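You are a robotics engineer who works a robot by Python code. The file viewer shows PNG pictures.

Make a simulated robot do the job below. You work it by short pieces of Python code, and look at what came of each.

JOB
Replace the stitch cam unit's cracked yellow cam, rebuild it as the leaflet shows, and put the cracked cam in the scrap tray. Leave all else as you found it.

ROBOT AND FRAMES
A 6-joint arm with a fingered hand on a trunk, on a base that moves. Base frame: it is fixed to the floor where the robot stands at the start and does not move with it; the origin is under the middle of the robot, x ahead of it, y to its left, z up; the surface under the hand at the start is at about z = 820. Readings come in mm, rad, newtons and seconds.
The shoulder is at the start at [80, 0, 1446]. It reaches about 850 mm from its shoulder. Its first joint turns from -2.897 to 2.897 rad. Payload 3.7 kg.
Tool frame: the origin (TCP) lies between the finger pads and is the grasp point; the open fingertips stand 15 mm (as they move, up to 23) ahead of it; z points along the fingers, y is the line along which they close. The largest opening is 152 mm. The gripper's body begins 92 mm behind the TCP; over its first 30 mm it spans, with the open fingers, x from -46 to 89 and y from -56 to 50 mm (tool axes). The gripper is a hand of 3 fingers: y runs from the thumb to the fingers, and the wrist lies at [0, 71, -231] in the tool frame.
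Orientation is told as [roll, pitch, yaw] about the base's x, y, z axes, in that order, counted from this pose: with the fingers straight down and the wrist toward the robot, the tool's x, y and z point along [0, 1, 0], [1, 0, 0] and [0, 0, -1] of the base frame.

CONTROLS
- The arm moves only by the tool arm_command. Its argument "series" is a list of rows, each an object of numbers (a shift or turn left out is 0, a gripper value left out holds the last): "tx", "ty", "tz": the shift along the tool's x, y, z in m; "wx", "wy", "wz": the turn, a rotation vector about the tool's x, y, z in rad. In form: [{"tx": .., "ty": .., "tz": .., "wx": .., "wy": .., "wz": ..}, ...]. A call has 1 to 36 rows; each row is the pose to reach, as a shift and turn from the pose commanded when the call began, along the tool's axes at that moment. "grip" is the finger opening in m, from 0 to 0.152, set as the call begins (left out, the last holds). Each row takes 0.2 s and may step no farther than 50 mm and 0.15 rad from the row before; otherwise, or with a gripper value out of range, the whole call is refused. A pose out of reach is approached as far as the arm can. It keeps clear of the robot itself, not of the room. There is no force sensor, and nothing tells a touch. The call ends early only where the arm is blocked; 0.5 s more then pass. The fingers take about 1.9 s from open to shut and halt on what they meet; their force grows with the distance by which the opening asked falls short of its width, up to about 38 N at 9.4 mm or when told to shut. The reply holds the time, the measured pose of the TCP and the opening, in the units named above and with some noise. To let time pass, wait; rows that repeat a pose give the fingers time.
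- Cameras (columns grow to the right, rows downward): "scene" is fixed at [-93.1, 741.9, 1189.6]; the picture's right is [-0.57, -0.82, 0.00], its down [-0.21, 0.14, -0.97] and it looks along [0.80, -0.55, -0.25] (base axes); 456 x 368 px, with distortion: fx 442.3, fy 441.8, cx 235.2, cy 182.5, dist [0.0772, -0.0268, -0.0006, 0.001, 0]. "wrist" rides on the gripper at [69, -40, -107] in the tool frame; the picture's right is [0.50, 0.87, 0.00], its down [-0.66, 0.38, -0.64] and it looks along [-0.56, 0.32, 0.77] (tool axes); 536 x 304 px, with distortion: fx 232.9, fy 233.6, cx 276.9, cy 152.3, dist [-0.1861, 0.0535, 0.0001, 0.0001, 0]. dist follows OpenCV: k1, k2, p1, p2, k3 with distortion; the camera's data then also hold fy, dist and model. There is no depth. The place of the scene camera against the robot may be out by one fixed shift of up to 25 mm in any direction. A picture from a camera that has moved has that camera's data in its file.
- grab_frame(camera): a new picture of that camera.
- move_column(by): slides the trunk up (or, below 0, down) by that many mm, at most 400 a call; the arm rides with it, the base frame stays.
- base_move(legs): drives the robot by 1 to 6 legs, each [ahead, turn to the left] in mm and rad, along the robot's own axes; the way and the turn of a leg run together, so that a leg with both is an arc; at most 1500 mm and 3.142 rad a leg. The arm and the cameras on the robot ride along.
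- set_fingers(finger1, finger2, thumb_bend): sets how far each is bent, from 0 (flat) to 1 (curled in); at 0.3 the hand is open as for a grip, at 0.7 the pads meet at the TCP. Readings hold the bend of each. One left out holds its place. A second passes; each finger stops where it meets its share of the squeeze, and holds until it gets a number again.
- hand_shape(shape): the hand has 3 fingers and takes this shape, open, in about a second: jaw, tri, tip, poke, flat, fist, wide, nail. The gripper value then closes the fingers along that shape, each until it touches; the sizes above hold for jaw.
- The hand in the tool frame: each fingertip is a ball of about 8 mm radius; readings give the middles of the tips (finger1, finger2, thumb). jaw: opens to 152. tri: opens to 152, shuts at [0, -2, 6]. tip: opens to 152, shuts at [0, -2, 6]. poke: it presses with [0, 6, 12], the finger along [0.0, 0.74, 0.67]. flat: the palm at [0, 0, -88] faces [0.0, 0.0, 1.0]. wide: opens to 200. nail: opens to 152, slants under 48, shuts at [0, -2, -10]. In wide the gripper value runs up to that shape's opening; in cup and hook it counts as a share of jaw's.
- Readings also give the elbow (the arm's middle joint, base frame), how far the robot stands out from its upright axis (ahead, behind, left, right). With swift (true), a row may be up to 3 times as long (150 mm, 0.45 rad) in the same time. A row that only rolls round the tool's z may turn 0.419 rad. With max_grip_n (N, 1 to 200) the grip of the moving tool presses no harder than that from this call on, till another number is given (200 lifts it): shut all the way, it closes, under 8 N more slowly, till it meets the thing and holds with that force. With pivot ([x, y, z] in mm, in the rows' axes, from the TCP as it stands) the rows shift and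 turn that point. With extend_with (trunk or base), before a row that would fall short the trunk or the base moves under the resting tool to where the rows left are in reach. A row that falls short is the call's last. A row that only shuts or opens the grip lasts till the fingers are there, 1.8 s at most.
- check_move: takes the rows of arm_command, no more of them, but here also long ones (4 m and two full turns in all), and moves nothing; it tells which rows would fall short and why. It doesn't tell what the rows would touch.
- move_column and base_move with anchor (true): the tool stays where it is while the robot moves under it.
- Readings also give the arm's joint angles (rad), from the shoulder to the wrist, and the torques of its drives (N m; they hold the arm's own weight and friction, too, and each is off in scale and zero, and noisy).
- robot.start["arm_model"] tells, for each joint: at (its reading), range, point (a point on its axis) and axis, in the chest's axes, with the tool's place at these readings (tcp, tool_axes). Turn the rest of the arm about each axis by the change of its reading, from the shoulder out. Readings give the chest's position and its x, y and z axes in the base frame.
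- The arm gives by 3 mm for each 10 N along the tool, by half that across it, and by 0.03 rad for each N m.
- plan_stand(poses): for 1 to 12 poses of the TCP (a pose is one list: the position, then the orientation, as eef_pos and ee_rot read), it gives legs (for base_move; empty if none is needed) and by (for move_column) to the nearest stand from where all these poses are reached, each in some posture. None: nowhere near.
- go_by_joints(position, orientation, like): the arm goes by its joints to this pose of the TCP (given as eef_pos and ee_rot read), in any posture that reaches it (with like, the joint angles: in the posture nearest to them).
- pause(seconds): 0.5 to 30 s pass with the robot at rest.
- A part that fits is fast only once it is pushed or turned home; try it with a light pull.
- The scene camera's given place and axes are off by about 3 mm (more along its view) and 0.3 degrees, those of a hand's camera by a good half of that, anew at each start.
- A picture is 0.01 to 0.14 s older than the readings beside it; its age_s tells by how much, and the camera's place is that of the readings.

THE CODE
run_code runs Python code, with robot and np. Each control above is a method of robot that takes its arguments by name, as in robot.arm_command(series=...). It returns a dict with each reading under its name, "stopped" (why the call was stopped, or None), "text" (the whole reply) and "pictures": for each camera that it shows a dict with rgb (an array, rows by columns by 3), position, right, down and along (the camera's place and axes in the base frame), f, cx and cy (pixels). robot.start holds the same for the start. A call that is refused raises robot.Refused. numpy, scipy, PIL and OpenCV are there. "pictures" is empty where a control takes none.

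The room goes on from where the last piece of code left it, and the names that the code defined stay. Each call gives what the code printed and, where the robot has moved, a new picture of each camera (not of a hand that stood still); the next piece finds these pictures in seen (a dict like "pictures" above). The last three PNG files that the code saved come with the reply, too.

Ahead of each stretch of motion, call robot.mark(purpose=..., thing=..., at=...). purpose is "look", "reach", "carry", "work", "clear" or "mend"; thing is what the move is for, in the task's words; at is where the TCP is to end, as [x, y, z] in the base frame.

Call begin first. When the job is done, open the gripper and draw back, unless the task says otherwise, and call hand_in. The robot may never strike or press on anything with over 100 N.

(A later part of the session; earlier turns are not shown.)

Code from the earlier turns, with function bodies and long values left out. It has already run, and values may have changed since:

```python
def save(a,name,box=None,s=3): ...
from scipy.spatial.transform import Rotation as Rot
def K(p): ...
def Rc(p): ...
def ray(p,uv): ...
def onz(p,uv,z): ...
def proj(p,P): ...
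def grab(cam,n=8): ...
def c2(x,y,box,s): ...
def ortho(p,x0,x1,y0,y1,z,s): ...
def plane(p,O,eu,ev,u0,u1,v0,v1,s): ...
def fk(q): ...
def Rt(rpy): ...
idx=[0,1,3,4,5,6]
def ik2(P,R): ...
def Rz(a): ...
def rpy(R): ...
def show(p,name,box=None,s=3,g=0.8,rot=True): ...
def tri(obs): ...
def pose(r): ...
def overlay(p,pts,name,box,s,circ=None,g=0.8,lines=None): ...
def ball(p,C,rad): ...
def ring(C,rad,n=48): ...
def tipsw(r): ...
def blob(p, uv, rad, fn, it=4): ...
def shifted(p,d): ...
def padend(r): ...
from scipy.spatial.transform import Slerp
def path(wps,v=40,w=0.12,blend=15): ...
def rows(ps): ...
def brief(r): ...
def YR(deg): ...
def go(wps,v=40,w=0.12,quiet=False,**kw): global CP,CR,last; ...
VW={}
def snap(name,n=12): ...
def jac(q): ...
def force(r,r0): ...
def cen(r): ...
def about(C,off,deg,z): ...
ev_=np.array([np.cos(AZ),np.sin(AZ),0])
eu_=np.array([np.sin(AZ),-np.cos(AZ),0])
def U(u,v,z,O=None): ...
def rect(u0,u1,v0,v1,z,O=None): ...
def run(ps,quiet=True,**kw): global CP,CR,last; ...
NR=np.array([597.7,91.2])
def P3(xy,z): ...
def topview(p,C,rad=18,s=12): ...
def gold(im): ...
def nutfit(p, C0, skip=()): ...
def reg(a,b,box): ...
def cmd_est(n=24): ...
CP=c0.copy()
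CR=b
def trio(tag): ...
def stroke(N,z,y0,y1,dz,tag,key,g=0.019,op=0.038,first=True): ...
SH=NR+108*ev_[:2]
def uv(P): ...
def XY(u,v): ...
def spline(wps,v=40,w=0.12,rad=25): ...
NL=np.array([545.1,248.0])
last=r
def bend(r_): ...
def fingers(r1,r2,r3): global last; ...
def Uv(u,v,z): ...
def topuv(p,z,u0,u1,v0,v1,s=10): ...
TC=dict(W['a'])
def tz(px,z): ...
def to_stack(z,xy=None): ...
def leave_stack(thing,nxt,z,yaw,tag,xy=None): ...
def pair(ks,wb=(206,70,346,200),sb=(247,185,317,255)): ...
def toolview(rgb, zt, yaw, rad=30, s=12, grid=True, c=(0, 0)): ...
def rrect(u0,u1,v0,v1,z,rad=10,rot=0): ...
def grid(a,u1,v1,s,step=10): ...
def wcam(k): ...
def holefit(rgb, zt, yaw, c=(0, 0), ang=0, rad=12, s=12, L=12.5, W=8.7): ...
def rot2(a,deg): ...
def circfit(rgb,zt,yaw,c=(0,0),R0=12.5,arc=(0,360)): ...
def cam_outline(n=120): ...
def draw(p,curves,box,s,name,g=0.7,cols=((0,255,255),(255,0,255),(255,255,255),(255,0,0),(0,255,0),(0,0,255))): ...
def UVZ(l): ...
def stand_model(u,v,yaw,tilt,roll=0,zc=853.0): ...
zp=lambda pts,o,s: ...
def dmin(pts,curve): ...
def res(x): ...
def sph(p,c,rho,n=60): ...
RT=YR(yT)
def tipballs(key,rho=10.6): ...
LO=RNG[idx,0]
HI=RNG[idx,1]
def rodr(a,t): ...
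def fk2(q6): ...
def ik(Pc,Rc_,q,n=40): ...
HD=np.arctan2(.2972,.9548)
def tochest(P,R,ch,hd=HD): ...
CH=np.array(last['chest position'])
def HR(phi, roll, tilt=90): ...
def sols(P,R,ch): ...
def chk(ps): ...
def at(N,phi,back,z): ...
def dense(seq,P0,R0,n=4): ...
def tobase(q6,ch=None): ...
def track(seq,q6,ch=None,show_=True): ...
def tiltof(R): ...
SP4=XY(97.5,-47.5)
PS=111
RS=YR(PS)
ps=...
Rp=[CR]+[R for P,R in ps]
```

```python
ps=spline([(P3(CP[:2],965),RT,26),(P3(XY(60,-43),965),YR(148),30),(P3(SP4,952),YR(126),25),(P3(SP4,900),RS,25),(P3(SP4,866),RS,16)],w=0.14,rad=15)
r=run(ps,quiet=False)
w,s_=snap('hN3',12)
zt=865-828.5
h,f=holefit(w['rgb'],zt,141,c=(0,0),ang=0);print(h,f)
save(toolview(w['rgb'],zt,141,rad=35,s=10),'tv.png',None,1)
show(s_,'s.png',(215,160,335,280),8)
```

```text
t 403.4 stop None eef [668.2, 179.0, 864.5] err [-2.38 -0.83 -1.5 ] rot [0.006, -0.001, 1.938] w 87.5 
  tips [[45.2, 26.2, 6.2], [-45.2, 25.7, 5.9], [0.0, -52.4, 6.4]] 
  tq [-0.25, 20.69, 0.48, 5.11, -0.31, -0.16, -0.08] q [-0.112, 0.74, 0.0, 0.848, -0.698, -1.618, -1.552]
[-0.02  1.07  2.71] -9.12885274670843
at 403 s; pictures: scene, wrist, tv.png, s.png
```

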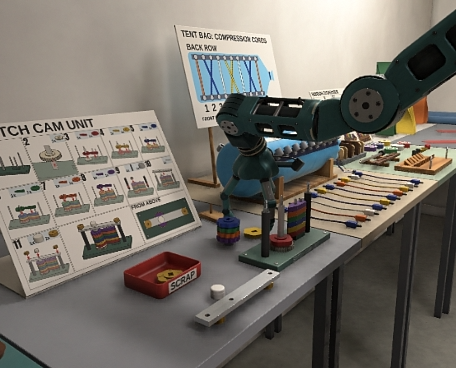

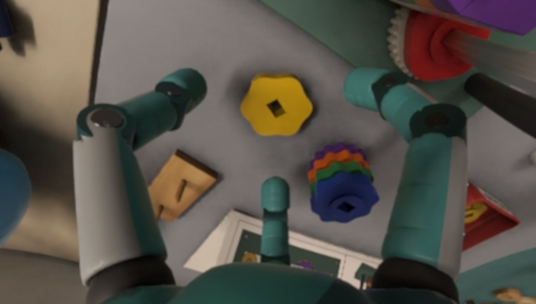

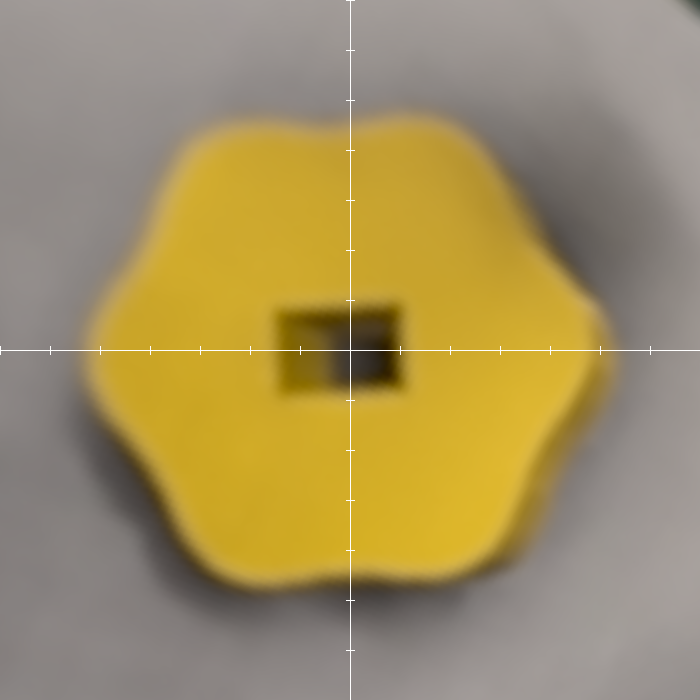

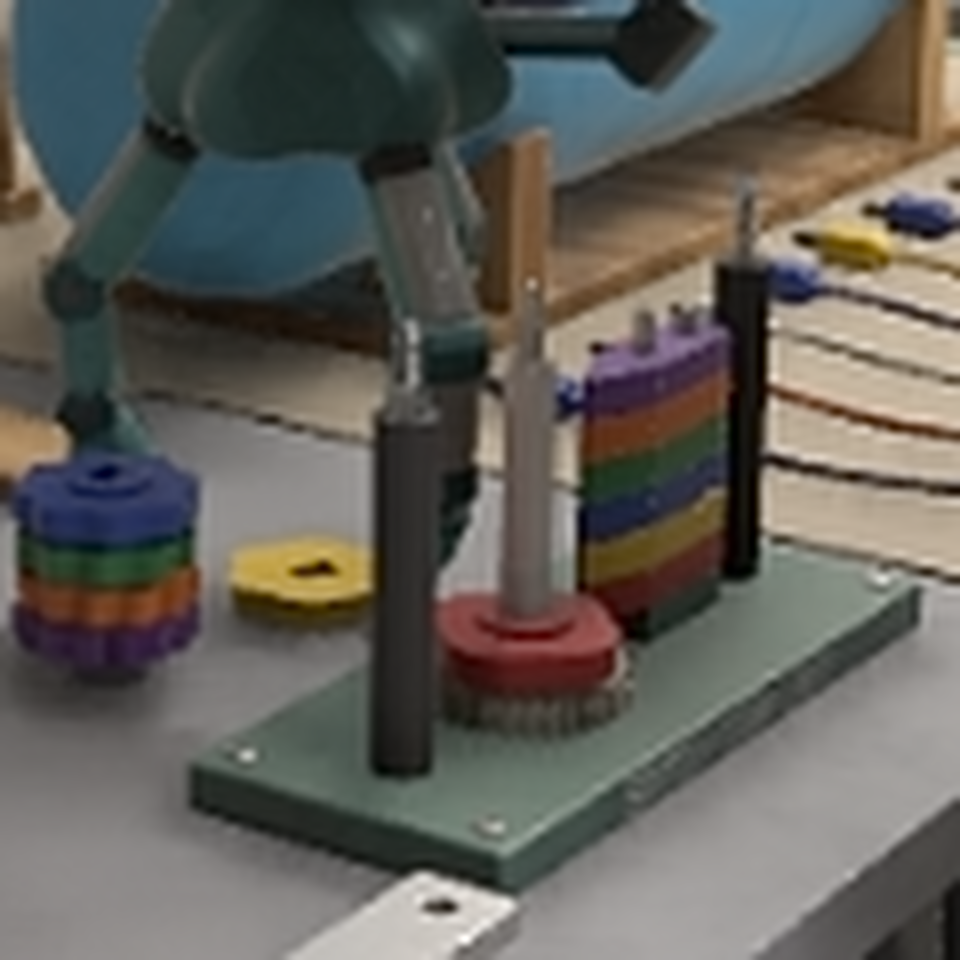

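```python
r=run(spline([(P3(SP4,846),RS,8),(P3(SP4,834.8),RS,3.5)],rad=6),quiet=False,grip=0.054)
r_c=r
w,s_=snap('aN3',6);h,f=holefit(w['rgb'],7.0,141);print('before',h,f)
if np.hypot(*h[:2])<2.5 and not r['stopped']:
    r=run([(CP,CR)],quiet=False,grip=0.034,max_grip_n=8)
    print('F',force(r,r_c),cen(r))
    w,s_=snap('gN3',8);print('after',holefit(w['rgb'],7.0,141))
show(w,'w.png',(176,50,376,220),5)
show(s_,'s.png',(215,190,300,260),10)
```

```text
t 405.0 stop None eef [670.6, 180.4, 836.1] err [0.02 0.57 1.3 ] rot [0.003, -0.001, 1.94] w 53.8 
  tips [[30.0, 18.1, 6.2], [-30.2, 16.4, 5.7], [0.3, -35.6, 6.4]] 
  tq [-0.28, 19.24, 0.29, 4.21, -0.04, 0.24, 0.04] q [-0.11, 0.787, 0.0, 0.639, -0.698, -1.492, -1.447]
before [-1.27 -0.59  2.37] -9.53512407997271
t 405.9 stop None eef [670.9, 180.5, 834.5] err [ 0.32  0.67 -0.3 ] rot [0.003, -0.001, 1.94] w 47.9 
  tips [[27.8, 16.6, 6.2], [-26.1, 14.6, 5.1], [-0.3, -29.6, 5.5]] 
  tq [0.05, 19.16, 0.04, 4.22, -0.3, 0.04, 0.01] q [-0.11, 0.787, 0.0, 0.639, -0.696, -1.492, -1.447]
F [-0.22 -1.06  0.63] (array([1.43, 1.03]), np.float64(30.628848411972967))
after (array([-1.13, -0.99,  2.5 ]), np.float64(-9.276262588236088))
at 406 s; pictures: scene, wrist, w.png, s.png
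```

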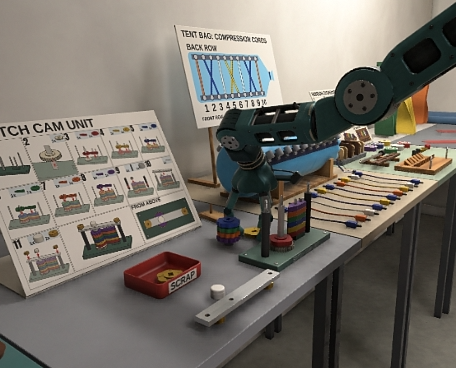

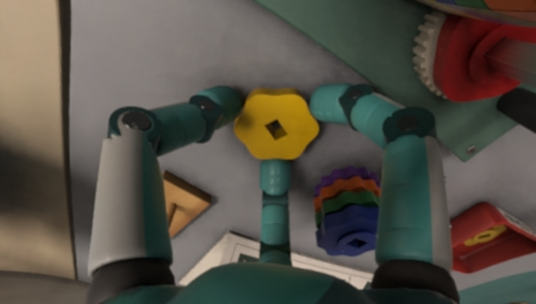

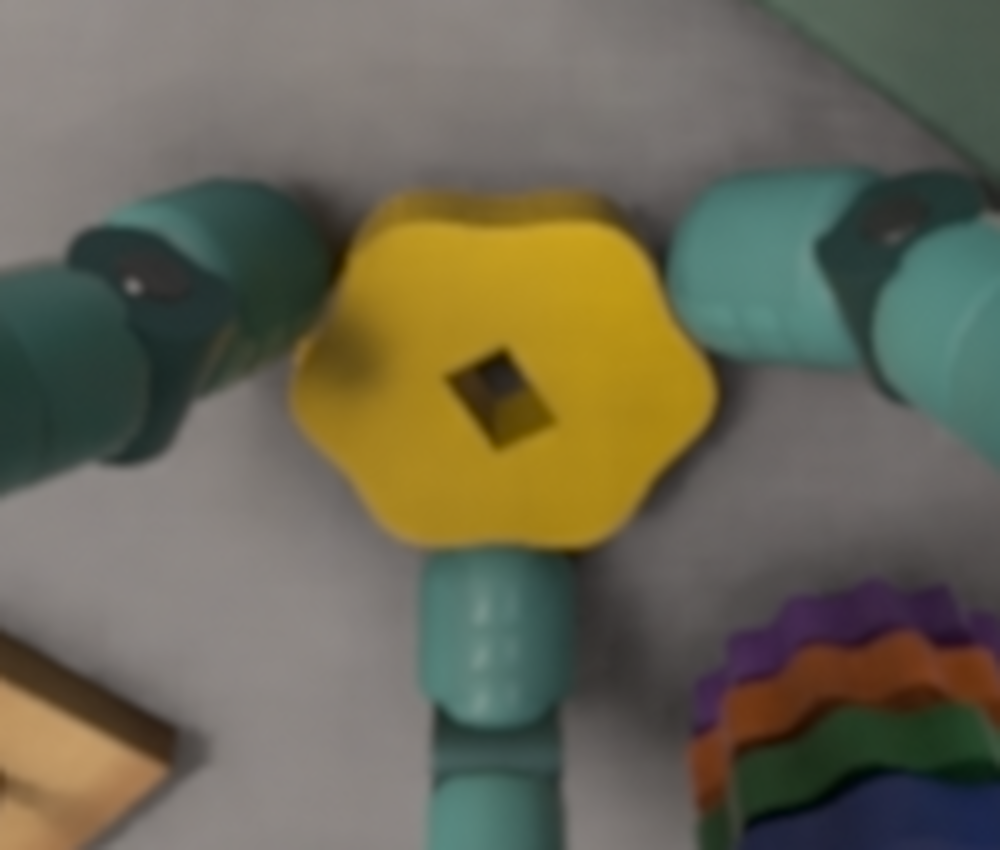

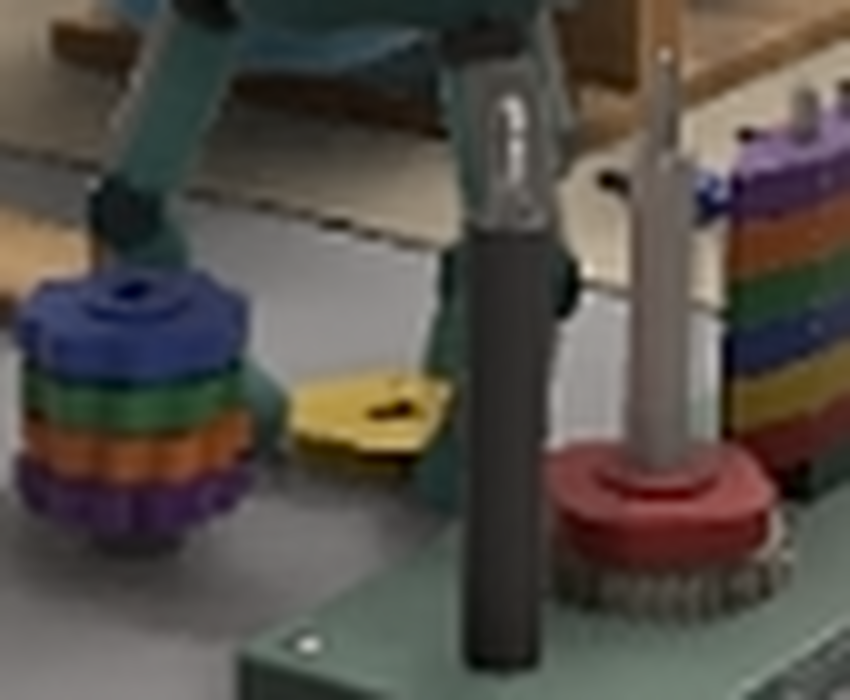

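```python
robot.mark(purpose='mend',thing='new yellow cam',at=P3(NR,939).tolist())
bxc=(254,108,300,148)
r=run(spline([(P3(SP4,841),RS,2)]));w1,_=snap('pN3',8);t1=r['t']
print(t1,r['fingertips'],r['gripper_width'],reg(VW['gN3']['w']['rgb'],w1['rgb'],bxc))
r=run(spline([(P3(SP4,857),RS,2.4)]));w,s_=snap('pN4',8)
print(r['t'],r['fingertips'],r['gripper_width'],reg(w1['rgb'],w['rgb'],bxc))
for k in('gN3','pN3','pN4'): print(k,holefit(VW[k]['w']['rgb'],7.0,141))
save(np.hstack([VW[k]['w']['rgb'][70:185,215:335] for k in('gN3','pN3','pN4')])*1.3,'w.png',None,4.4)
show(s_,'s.png',(215,190,300,260),10)
```

```text
407.2 [[27.8, 16.6, 6.2], [-26.1, 14.6, 5.1], [-0.3, -29.6, 5.5]] 47.3 [0.57 0.39 1.01 0.7 ]
408.8 [[27.8, 16.6, 6.2], [-26.1, 14.6, 5.1], [-0.3, -29.6, 5.5]] 47.3 [ 0.02  0.03  1.01 -1.06]
gN3 (array([-1.13, -0.99,  2.5 ]), np.float64(-9.276262588236088))
pN3 (array([-1.27, -0.62,  2.45]), np.float64(-9.285334320410682))
pN4 (array([-1.27, -0.64,  2.44]), np.float64(-9.091431179705573))
at 409 s; pictures: scene, wrist, w.png, s.png
```

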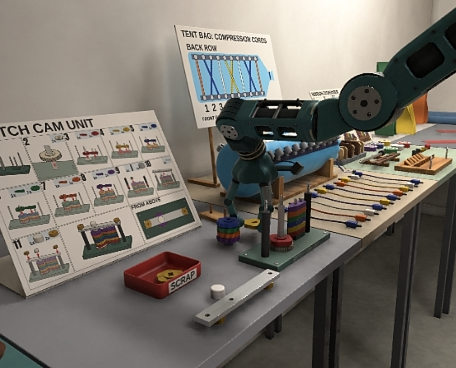

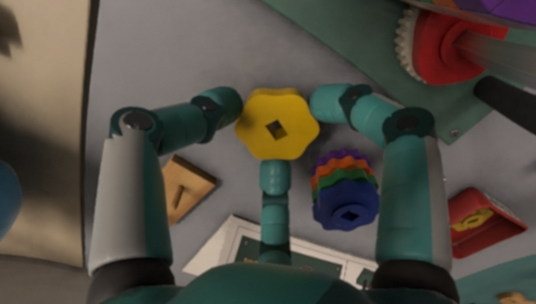

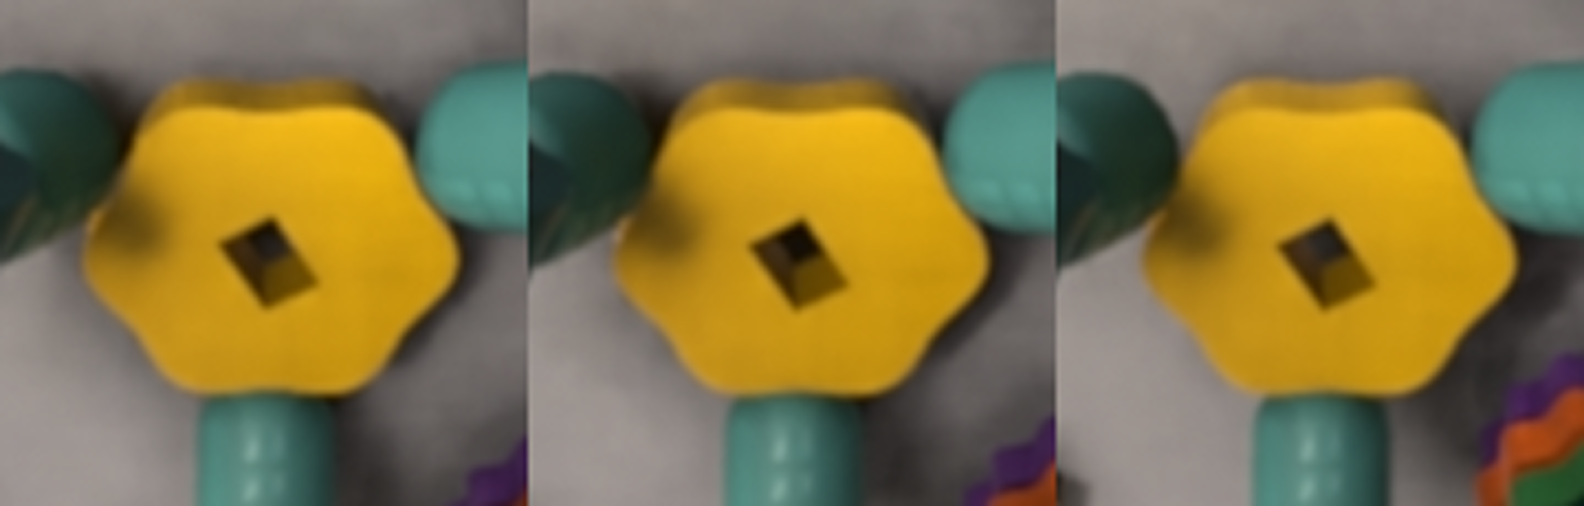

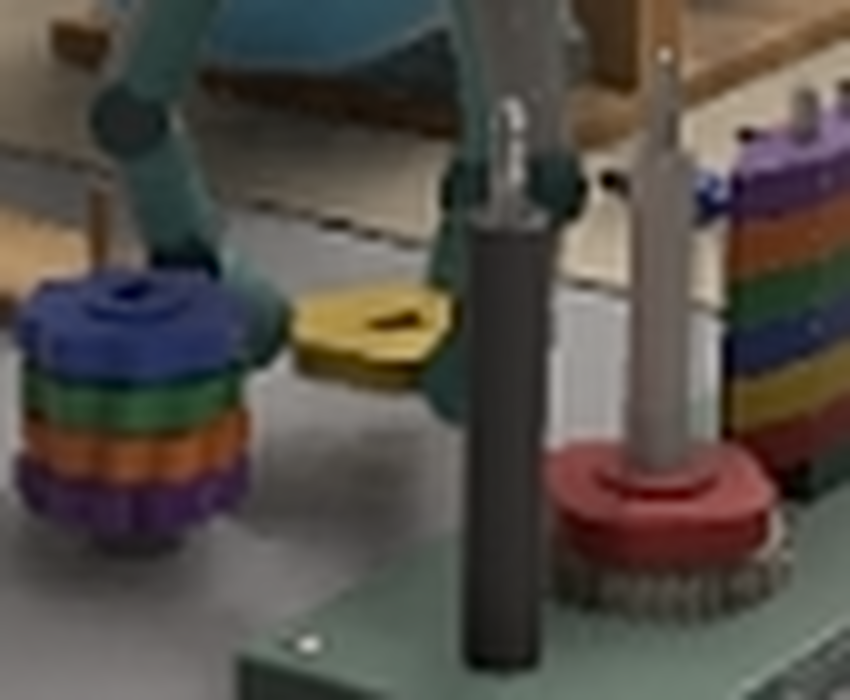

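```python
TR=NR+0.8*eu_[:2]+0.6*ev_[:2];RR=YR(138.5)
r=run(spline([(P3(SP4,905),YR(116),22),(P3(XY(72,-64),967),YR(128),26),(P3(XY(14,-100),969),RR,24),(P3(TR,963),RR,8)],rad=35),quiet=False)
w,s_=snap('hN4',10)
print(holefit(w['rgb'],7.0,138.5))
save(np.hstack([toolview(w['rgb'],z,138.5,rad=16,s=16) for z in (7,18,962-940)]),'tv.png',None,1)
show(s_,'s.png',(280,160,340,230),12)
```

```text
t 411.2 stop None eef [599.7, 92.6, 962.0] err [ 1.44  0.57 -1.  ] rot [0.003, 0.004, 2.413] w 47.4 
  tips [[27.8, 16.6, 6.2], [-26.1, 14.6, 5.1], [-0.3, -29.6, 5.5]] 
  tq [-0.43, 15.72, 0.71, 4.81, -0.15, 0.53, -0.06] q [0.037, 0.4, 0.0, 1.861, -0.588, -1.789, -2.421]
(array([-1.3 , -0.6 , -0.06]), np.float64(-9.23818960544283))
at 411 s; pictures: scene, wrist, tv.png, s.png
```

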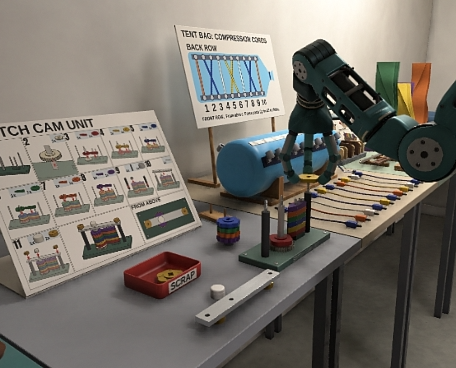

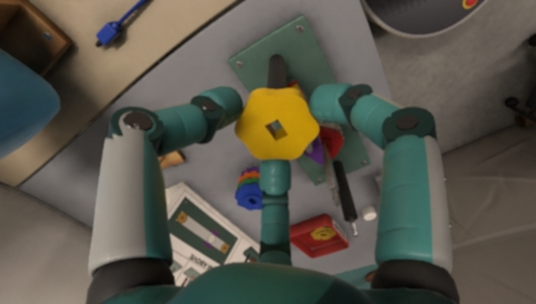

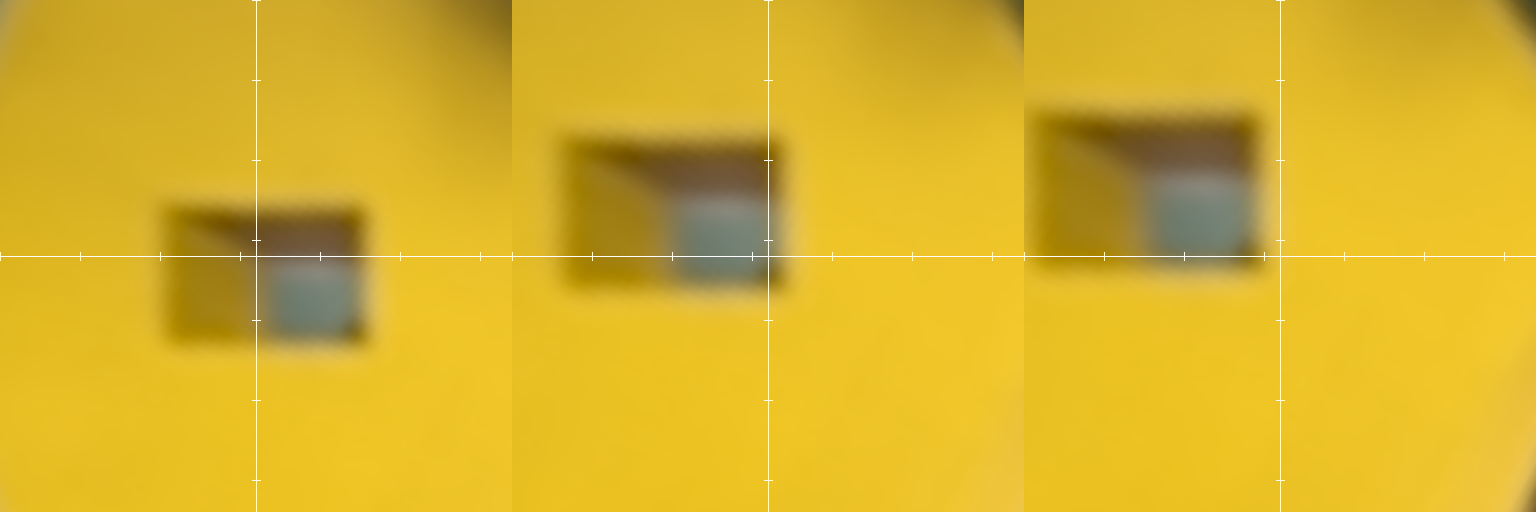

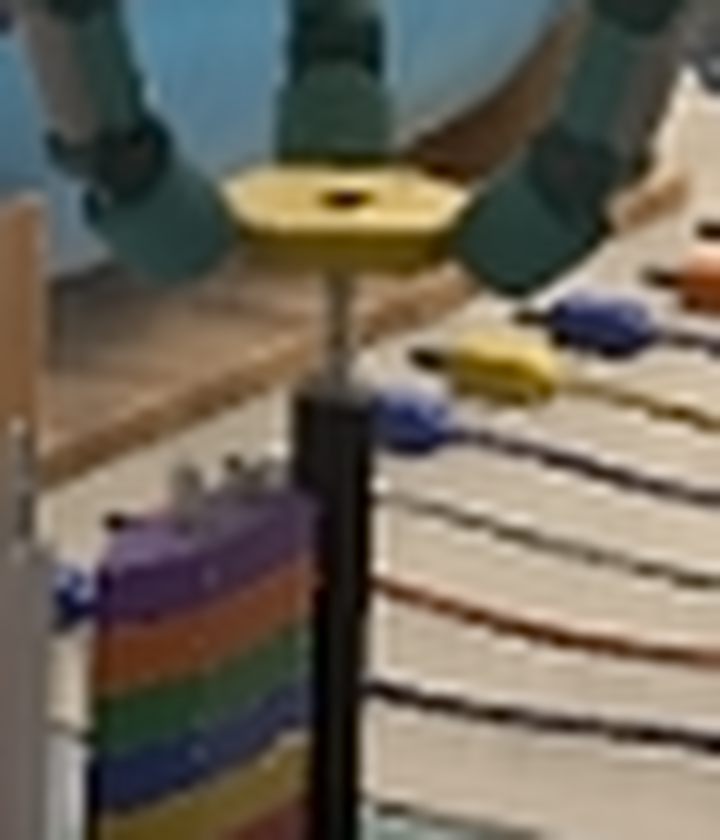

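```python
r_a=last;TR=TR+0.3*eu_[:2]
r=run(spline([(P3(TR,954),RR,3)]));w,s_=snap('iN4',6);print('F',force(r,r_a),reg(VW['hN4']['w']['rgb'],w['rgb'],(245,100,305,125)))
ok=abs(reg(VW['hN4']['w']['rgb'],w['rgb'],(245,100,305,125))[1])<0.5
if ok:
    r=run(spline([(P3(TR,943),RR,4),(P3(TR,940.3),RR,2)]),quiet=False);w,s_=snap('sN4',8);print('F',force(r,r_a),reg(VW['hN4']['w']['rgb'],w['rgb'],(245,100,305,125)))
save(np.hstack([toolview(VW['iN4']['w']['rgb'],13,138.5,rad=16,s=16),toolview(w['rgb'],7,138.5,rad=16,s=16)]),'tv.png',None,1)
show(s_,'s.png',(280,160,340,230),12)
```

```text
F [ 0.3  -0.3  -0.56] [-0.01 -0.1   1.    0.32]
t 413.7 stop None eef [598.6, 92.9, 939.4] err [ 0.05  0.78 -0.9 ] rot [0.003, 0.002, 2.413] w 47.4 
  tips [[27.8, 16.6, 6.2], [-26.1, 14.6, 5.1], [-0.3, -29.6, 5.5]] 
  tq [-0.89, 14.81, 0.56, 6.13, -0.23, 0.61, -0.09] q [0.035, 0.367, 0.0, 1.817, -0.581, -1.726, -2.377]
F [-0.44  0.02  1.44] [ 0.07 -0.76  1.   -1.1 ]
at 414 s; pictures: scene, wrist, tv.png, s.png
```

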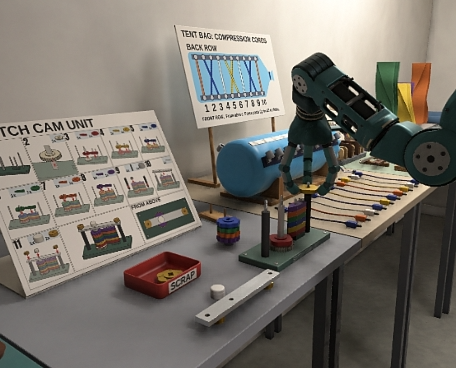

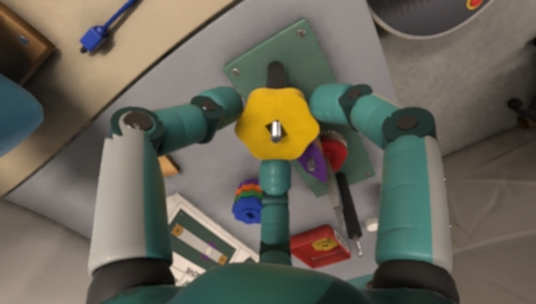

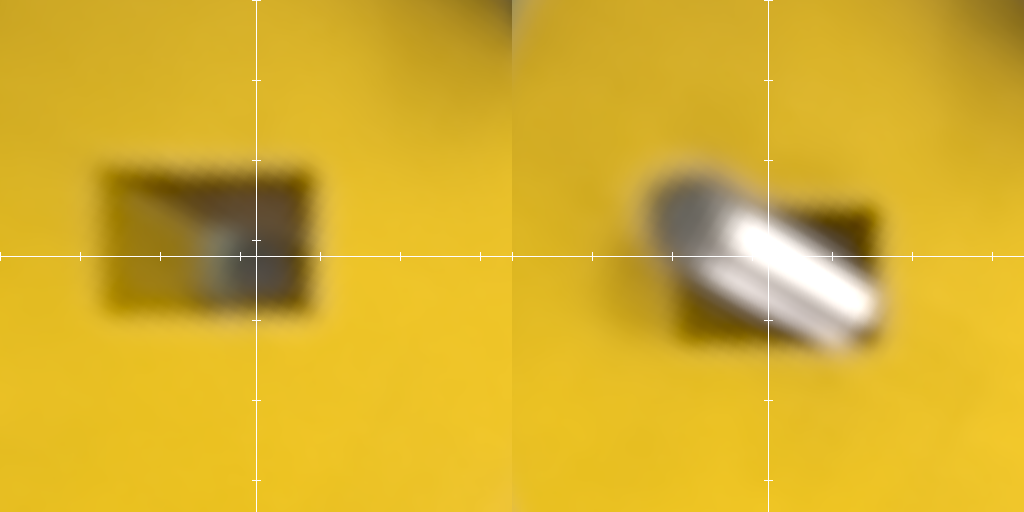

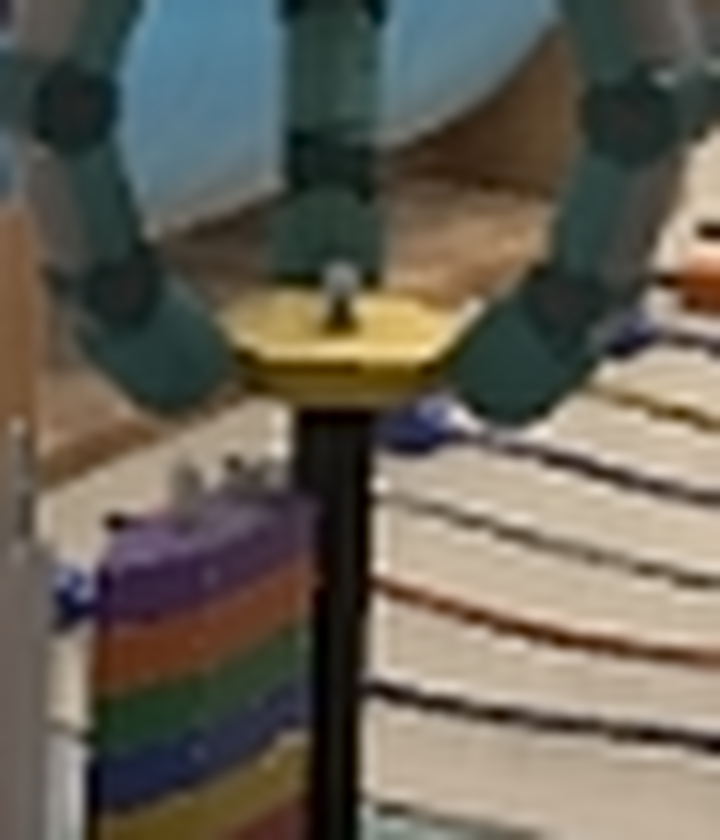

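```python
from scipy.interpolate import CubicSpline
def resample(Ps,Rs,v=30,w=0.135,ease=True):
    Ps=np.array(Ps);T=[0]
    for i in range(len(Ps)-1): T.append(T[-1]+max(np.linalg.norm(Ps[i+1]-Ps[i])/v,Rot.from_matrix(Rs[i].T@Rs[i+1]).magnitude()/w,1e-4))
    T=np.array(T);sl=Slerp(T,Rot.from_matrix(np.array(Rs)));e0,e1=(0.7,0.9) if ease else (0,0)
    tot=T[-1]+e0+e1;n=int(np.ceil(tot));out=[]
    for k in range(1,n+1):
        t=tot*k/n
        s=t*t/(4*e0) if t<2*e0 else (T[-1]-(tot-t)**2/(4*e1) if (t>tot-2*e1 and e1>0) else t-e0)
        s=min(max(s,0),T[-1]);out.append((np.array([np.interp(s,T,Ps[:,j]) for j in range(3)]),sl(s).as_matrix()))
    return out
q_now=np.array(last['joint angles'])[idx]
qa=track([(P3(TR,968),RR)],q_now);RH=HR(0,240);PH=at(NR,0,60,920)
qb=[s for s in sols(PH,RH,CH) if s[4]<0][0]
cs=CubicSpline([0,.25,.5,.75,1],[P3(TR,968),at(NR,0,22,976),at(NR,0,50,966),at(NR,0,66,943),PH])
ts=np.linspace(0,1,41);Rs_=[tobase(qa+(qb-qa)*t)[1] for t in ts]
Rs_=[Rot.from_matrix(R).as_matrix() for R in Rs_];Rs_[0]=RR;Rs_[-1]=RH
SW=([P3(TR,940.3)]+[cs(t) for t in ts],[RR]+Rs_)
ps=resample(*SW);print(len(ps),chk(ps));track(ps[::2]+ps[-1:],q_now);
```

```text
[   1. -107.] 968 [ 0.04  0.41  1.87 -0.58 -1.8  -2.43] True elbow [ 248.   -6. -299.] wrist [ 469.  -15. -156.]
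27 None
[   1. -107.] 950 [ 0.04  0.38  1.84 -0.58 -1.75 -2.4 ] True elbow [ 240.   -6. -304.] wrist [ 469.  -15. -174.]
[  -4. -108.] 972 [ 0.12  0.4   1.92 -0.45 -1.86 -2.35] True elbow [ 245.  -20. -300.] wrist [ 458.  -47. -147.]
[ -14. -108.] 976 [ 0.25  0.38  1.98 -0.24 -1.94 -2.2 ] True elbow [ 233.  -40. -304.] wrist [ 437.  -92. -144.]
[ -24. -108.] 976 [ 0.38  0.34  2.   -0.04 -1.98 -2.03] True elbow [ 216.  -54. -310.] wrist [ 413. -132. -154.]
[ -35. -108.] 974 [ 0.49  0.28  2.01  0.14 -1.99 -1.85] True elbow [ 193.  -61. -318.] wrist [ 387. -165. -172.]
[ -44. -108.] 970 [ 0.6   0.22  2.    0.31 -1.97 -1.67] True elbow [ 169.  -60. -326.] wrist [ 360. -189. -197.]
[ -52. -108.] 964 [ 0.69  0.14  1.97  0.46 -1.94 -1.51] True elbow [ 145.  -53. -333.] wrist [ 332. -206. -226.]
[ -59. -108.] 958 [ 0.76  0.07  1.94  0.59 -1.9  -1.35] True elbow [ 123.  -41. -338.] wrist [ 305. -214. -257.]
[ -63. -108.] 951 [ 0.82 -0.    1.91  0.71 -1.85 -1.2 ] True elbow [ 104.  -25. -341.] wrist [ 280. -214. -289.]
[ -66. -108.] 943 [ 0.86 -0.07  1.87  0.82 -1.79 -1.05] True elbow [  87.   -8. -343.] wrist [ 258. -208. -319.]
[ -67. -108.] 936 [ 0.88 -0.14  1.83  0.94 -1.72 -0.89] True elbow [  72.    9. -343.] wrist [ 240. -195. -347.]
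[ -66. -108.] 929 [ 0.88 -0.2   1.79  1.06 -1.63 -0.73] True elbow [  59.   25. -342.] wrist [ 227. -177. -370.]
[ -63. -108.] 923 [ 0.85 -0.25  1.76  1.18 -1.52 -0.57] True elbow [  47.   37. -339.] wrist [ 218. -157. -390.]
[ -60. -108.] 920 [ 0.81 -0.27  1.74  1.25 -1.44 -0.48] True elbow [  40.   42. -338.] wrist [ 216. -145. -399.]
[ -60. -108.] 920 [ 0.81 -0.27  1.74  1.25 -1.44 -0.48] True elbow [  40.   42. -338.] wrist [ 216. -145. -399.]
at 414 s; pictures: scene, wrist
```

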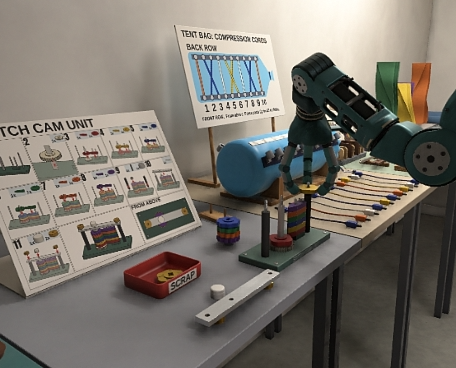

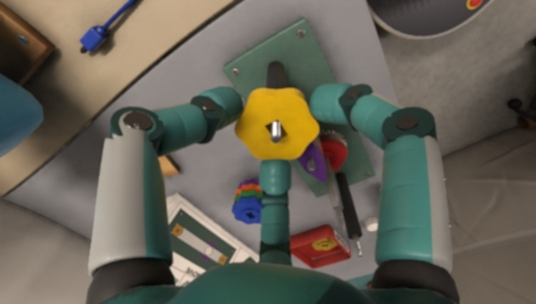

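```python
def hand_pts(rc=(40,40,40)):
    U=np.array([[.866,.5],[-.866,.5],[0,-1]]);out=[]
    for e,r_ in zip(U,rc):
        ch=np.array([np.r_[r_*e,9],np.r_[(r_+12)*e,-10],np.r_[(r_*.7+32)*e,-42],np.r_[35*e,-90]])
        for a,b in zip(ch,ch[1:]): out+=[a+(b-a)*t for t in np.linspace(0,1,4)]
    return np.array(out)
def dcyl(Pw,c,rad,z0,z1):
    dr=np.maximum(np.linalg.norm(Pw[:,:2]-c,axis=1)-rad,0);dz=np.maximum(np.maximum(z0-Pw[:,2],Pw[:,2]-z1),0);return np.hypot(dr,dz)
def dbox(Pw,u0,u1,v0,v1,z0,z1):
    Q=np.array([np.r_[uv(p),p[2]] for p in Pw]);return np.linalg.norm(np.maximum(np.maximum(np.array([u0,v0,z0])-Q,Q-np.array([u1,v1,z1])),0),axis=1)
def clear(P,R,rc=(40,40,40),cam=True):
    Pw=P+[0,0,-1]+hand_pts(rc)@R.T
    d=dict(studR=min(dcyl(Pw,NR,2.5,830,941).min(),dcyl(Pw,NR,8,830,921).min()),studL=min(dcyl(Pw,NL,2.5,830,941).min(),dcyl(Pw,NL,8,830,921).min()),
           shaft=min(dcyl(Pw,SH,2.5,830,941).min(),dbox(Pw,-4,4,-6,6,830,920).min()),lev=min(dbox(Pw,-9,9,-86,-44,830,907).min(),dbox(Pw,-4,4,-44,-24,830,907).min(),dbox(Pw,-3,3,-78,-50,830,916).min()))
    if cam: d['cam']=dcyl(Pw,NR,25.3,924,932).min()
    return {k:round(x-10.6,1) for k,x in d.items()}
mins=[min(clear(P,R).values()) for P,R in ps];print(mins)
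if min(mins[2:])>4:
    robot.mark(purpose='mend',thing='new yellow cam',at=at(NR,0,26.5,920).tolist())
    run([(CP,CR),(CP,CR)],grip=0.058);snap('oN4',4)
    r=run(ps,quiet=False)
    w,s_=snap('side0',12)
    show(w,'w.png',None,2.5);show(s_,'s.png',(270,150,390,260),9)
```

```text
[np.float64(5.3), np.float64(19.1), np.float64(18.0), np.float64(16.1), np.float64(13.6), np.float64(10.9), np.float64(8.2), np.float64(6.0), np.float64(5.3), np.float64(6.6), np.float64(9.7), np.float64(13.6), np.float64(17.5), np.float64(21.3), np.float64(25.2), np.float64(27.4), np.float64(23.4), np.float64(20.3), np.float64(18.6), np.float64(18.6), np.float64(20.2), np.float64(22.8), np.float64(25.0), np.float64(27.7), np.float64(30.5), np.float64(27.7), np.float64(26.7)]
t 420.9 stop None eef [541.2, 72.6, 919.5] err [ 0.32  0.69 -0.5 ] rot [1.571, -0.522, -1.241] w 58.9 
  tips [[32.4, 19.1, 6.5], [-32.2, 18.5, 5.5], [-0.4, -37.2, 5.6]] 
  tq [-1.1, 3.38, 0.63, 6.09, 0.8, -0.21, -0.17] q [0.819, -0.274, 0.0, 1.744, 1.251, -1.449, -0.483]
at 421 s; pictures: scene, wrist, w.png, s.png
```

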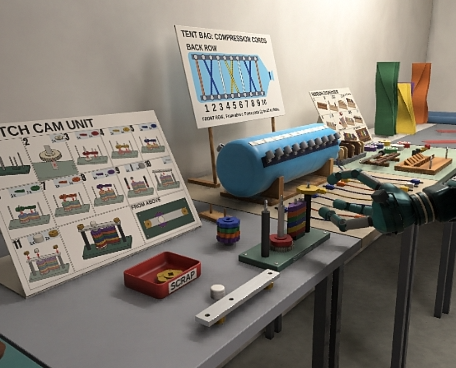

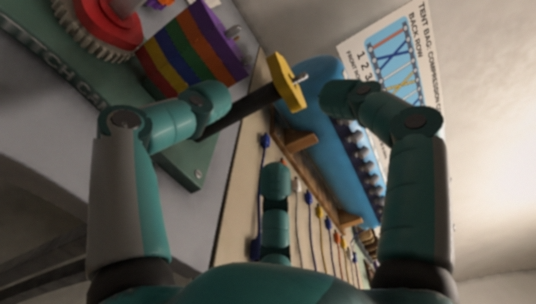

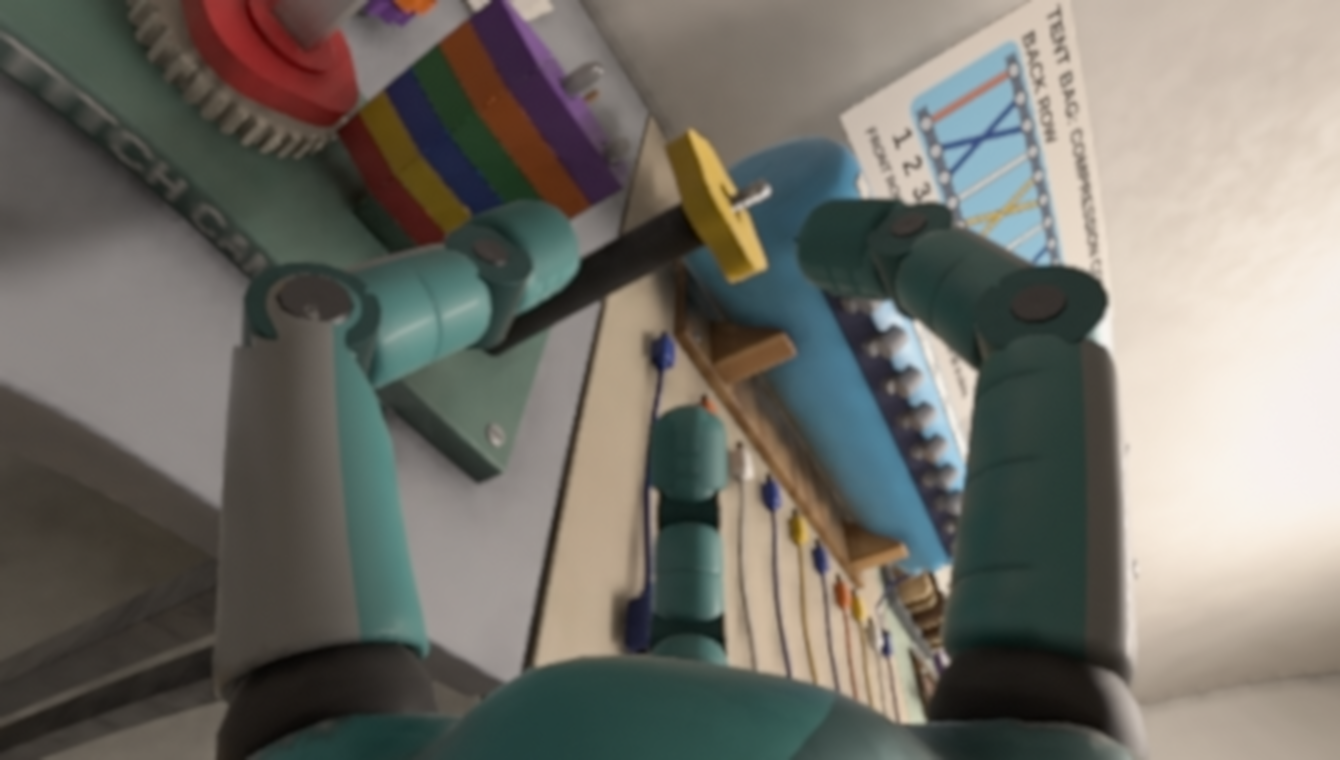

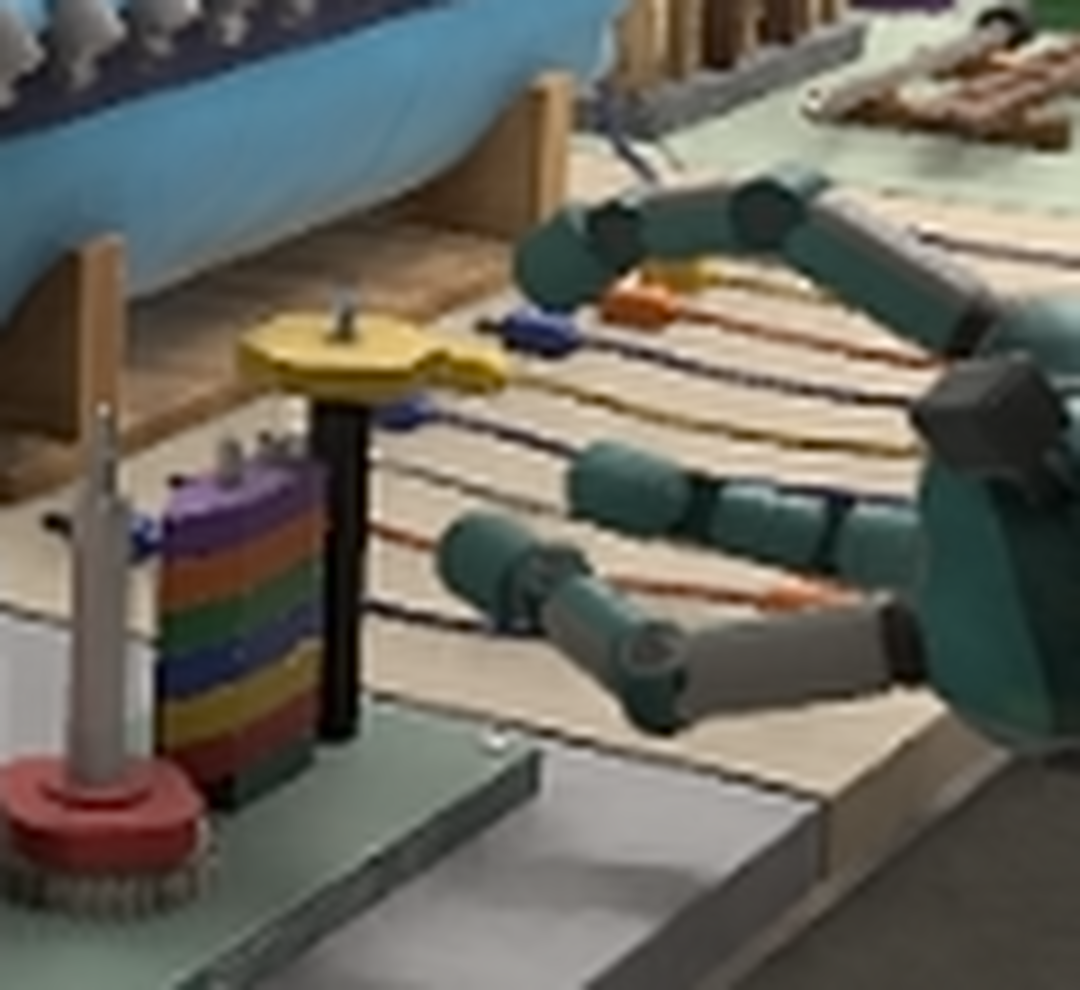

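```python
r=fingers(28,12,12)
w,s_=snap('side1',12);q=wcam('side1')
def flat_model(u,v,z,ang=0,hub=-1):
    # z: lower face of the rim; hub=-1 below, +1 above
    x,y=cam_outline(180);a=np.radians(ang);t=-np.sin(a)*eu_+np.cos(a)*ev_;n=np.cos(a)*eu_+np.sin(a)*ev_
    c=np.r_[XY(u,v),z];O=c+x[:,None]*t+y[:,None]*n;th=np.linspace(0,2*np.pi,60)
    zh=11 if hub>0 else -3
    Hb=c+[0,0,zh]+12.5*(np.cos(th)[:,None]*t+np.sin(th)[:,None]*n)
    H=c+np.array([[6.25,4.35],[-6.25,4.35],[-6.25,-4.35],[6.25,-4.35],[6.25,4.35]])@np.array([t,n])
    return [O,O+[0,0,8],H+[0,0,8 if hub<0 else 11],Hb]
MF=flat_model(0,-108,924)
T=dict(TC);T['rgb']=w['rgb'];t=np.array(r['fingertips']);print(t)
toT=lambda Pw,key:(Pw-(VW[key]['CP']+[0,0,-0.7]))@VW[key]['CR']
cs_=[sph(T,np.r_[x[:2]*(1+2.7/np.linalg.norm(x[:2])),x[2]+3],10.6) for x in t]
draw(T,[toT(c,'side1') for c in MF[:3]]+cs_,(200,30,380,190),7,'w.png',cols=((0,255,255),(255,0,255),(255,255,255),(255,0,0),(255,0,0),(255,0,0)))
B=[CP+[0,0,-.7]+CR@np.r_[x[:2]*(1+2.7/np.linalg.norm(x[:2])),x[2]+3] for x in t];print([(uv(b),b[2]) for b in B])
draw(s_,MF[:2]+[sph(s_,b,10.6) for b in B],(285,165,365,235),14,'s.png');
```

```text
fingers [0.59, 0.58, 0.63] r [30.04 30.05 26.  ] z [5.8 8.6 8.7] err [ 0.22  0.79 -0.5 ] tq [-0.55, 3.54, 0.06, 5.82, 0.83, -0.15, -0.07] None
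[[ 26.2  14.7   5.8]
 [-25.8  15.4   8.6]
 [ -0.3 -26.    8.7]]
[(array([ -51.2, -107.6]), np.float64(952.0396614313153)), (array([ -48.4 , -136.59]), np.float64(903.3406789073717)), (array([-48.3 , -83.31]), np.float64(904.6633040103894))]
at 422 s; pictures: scene, wrist, w.png, s.png
```

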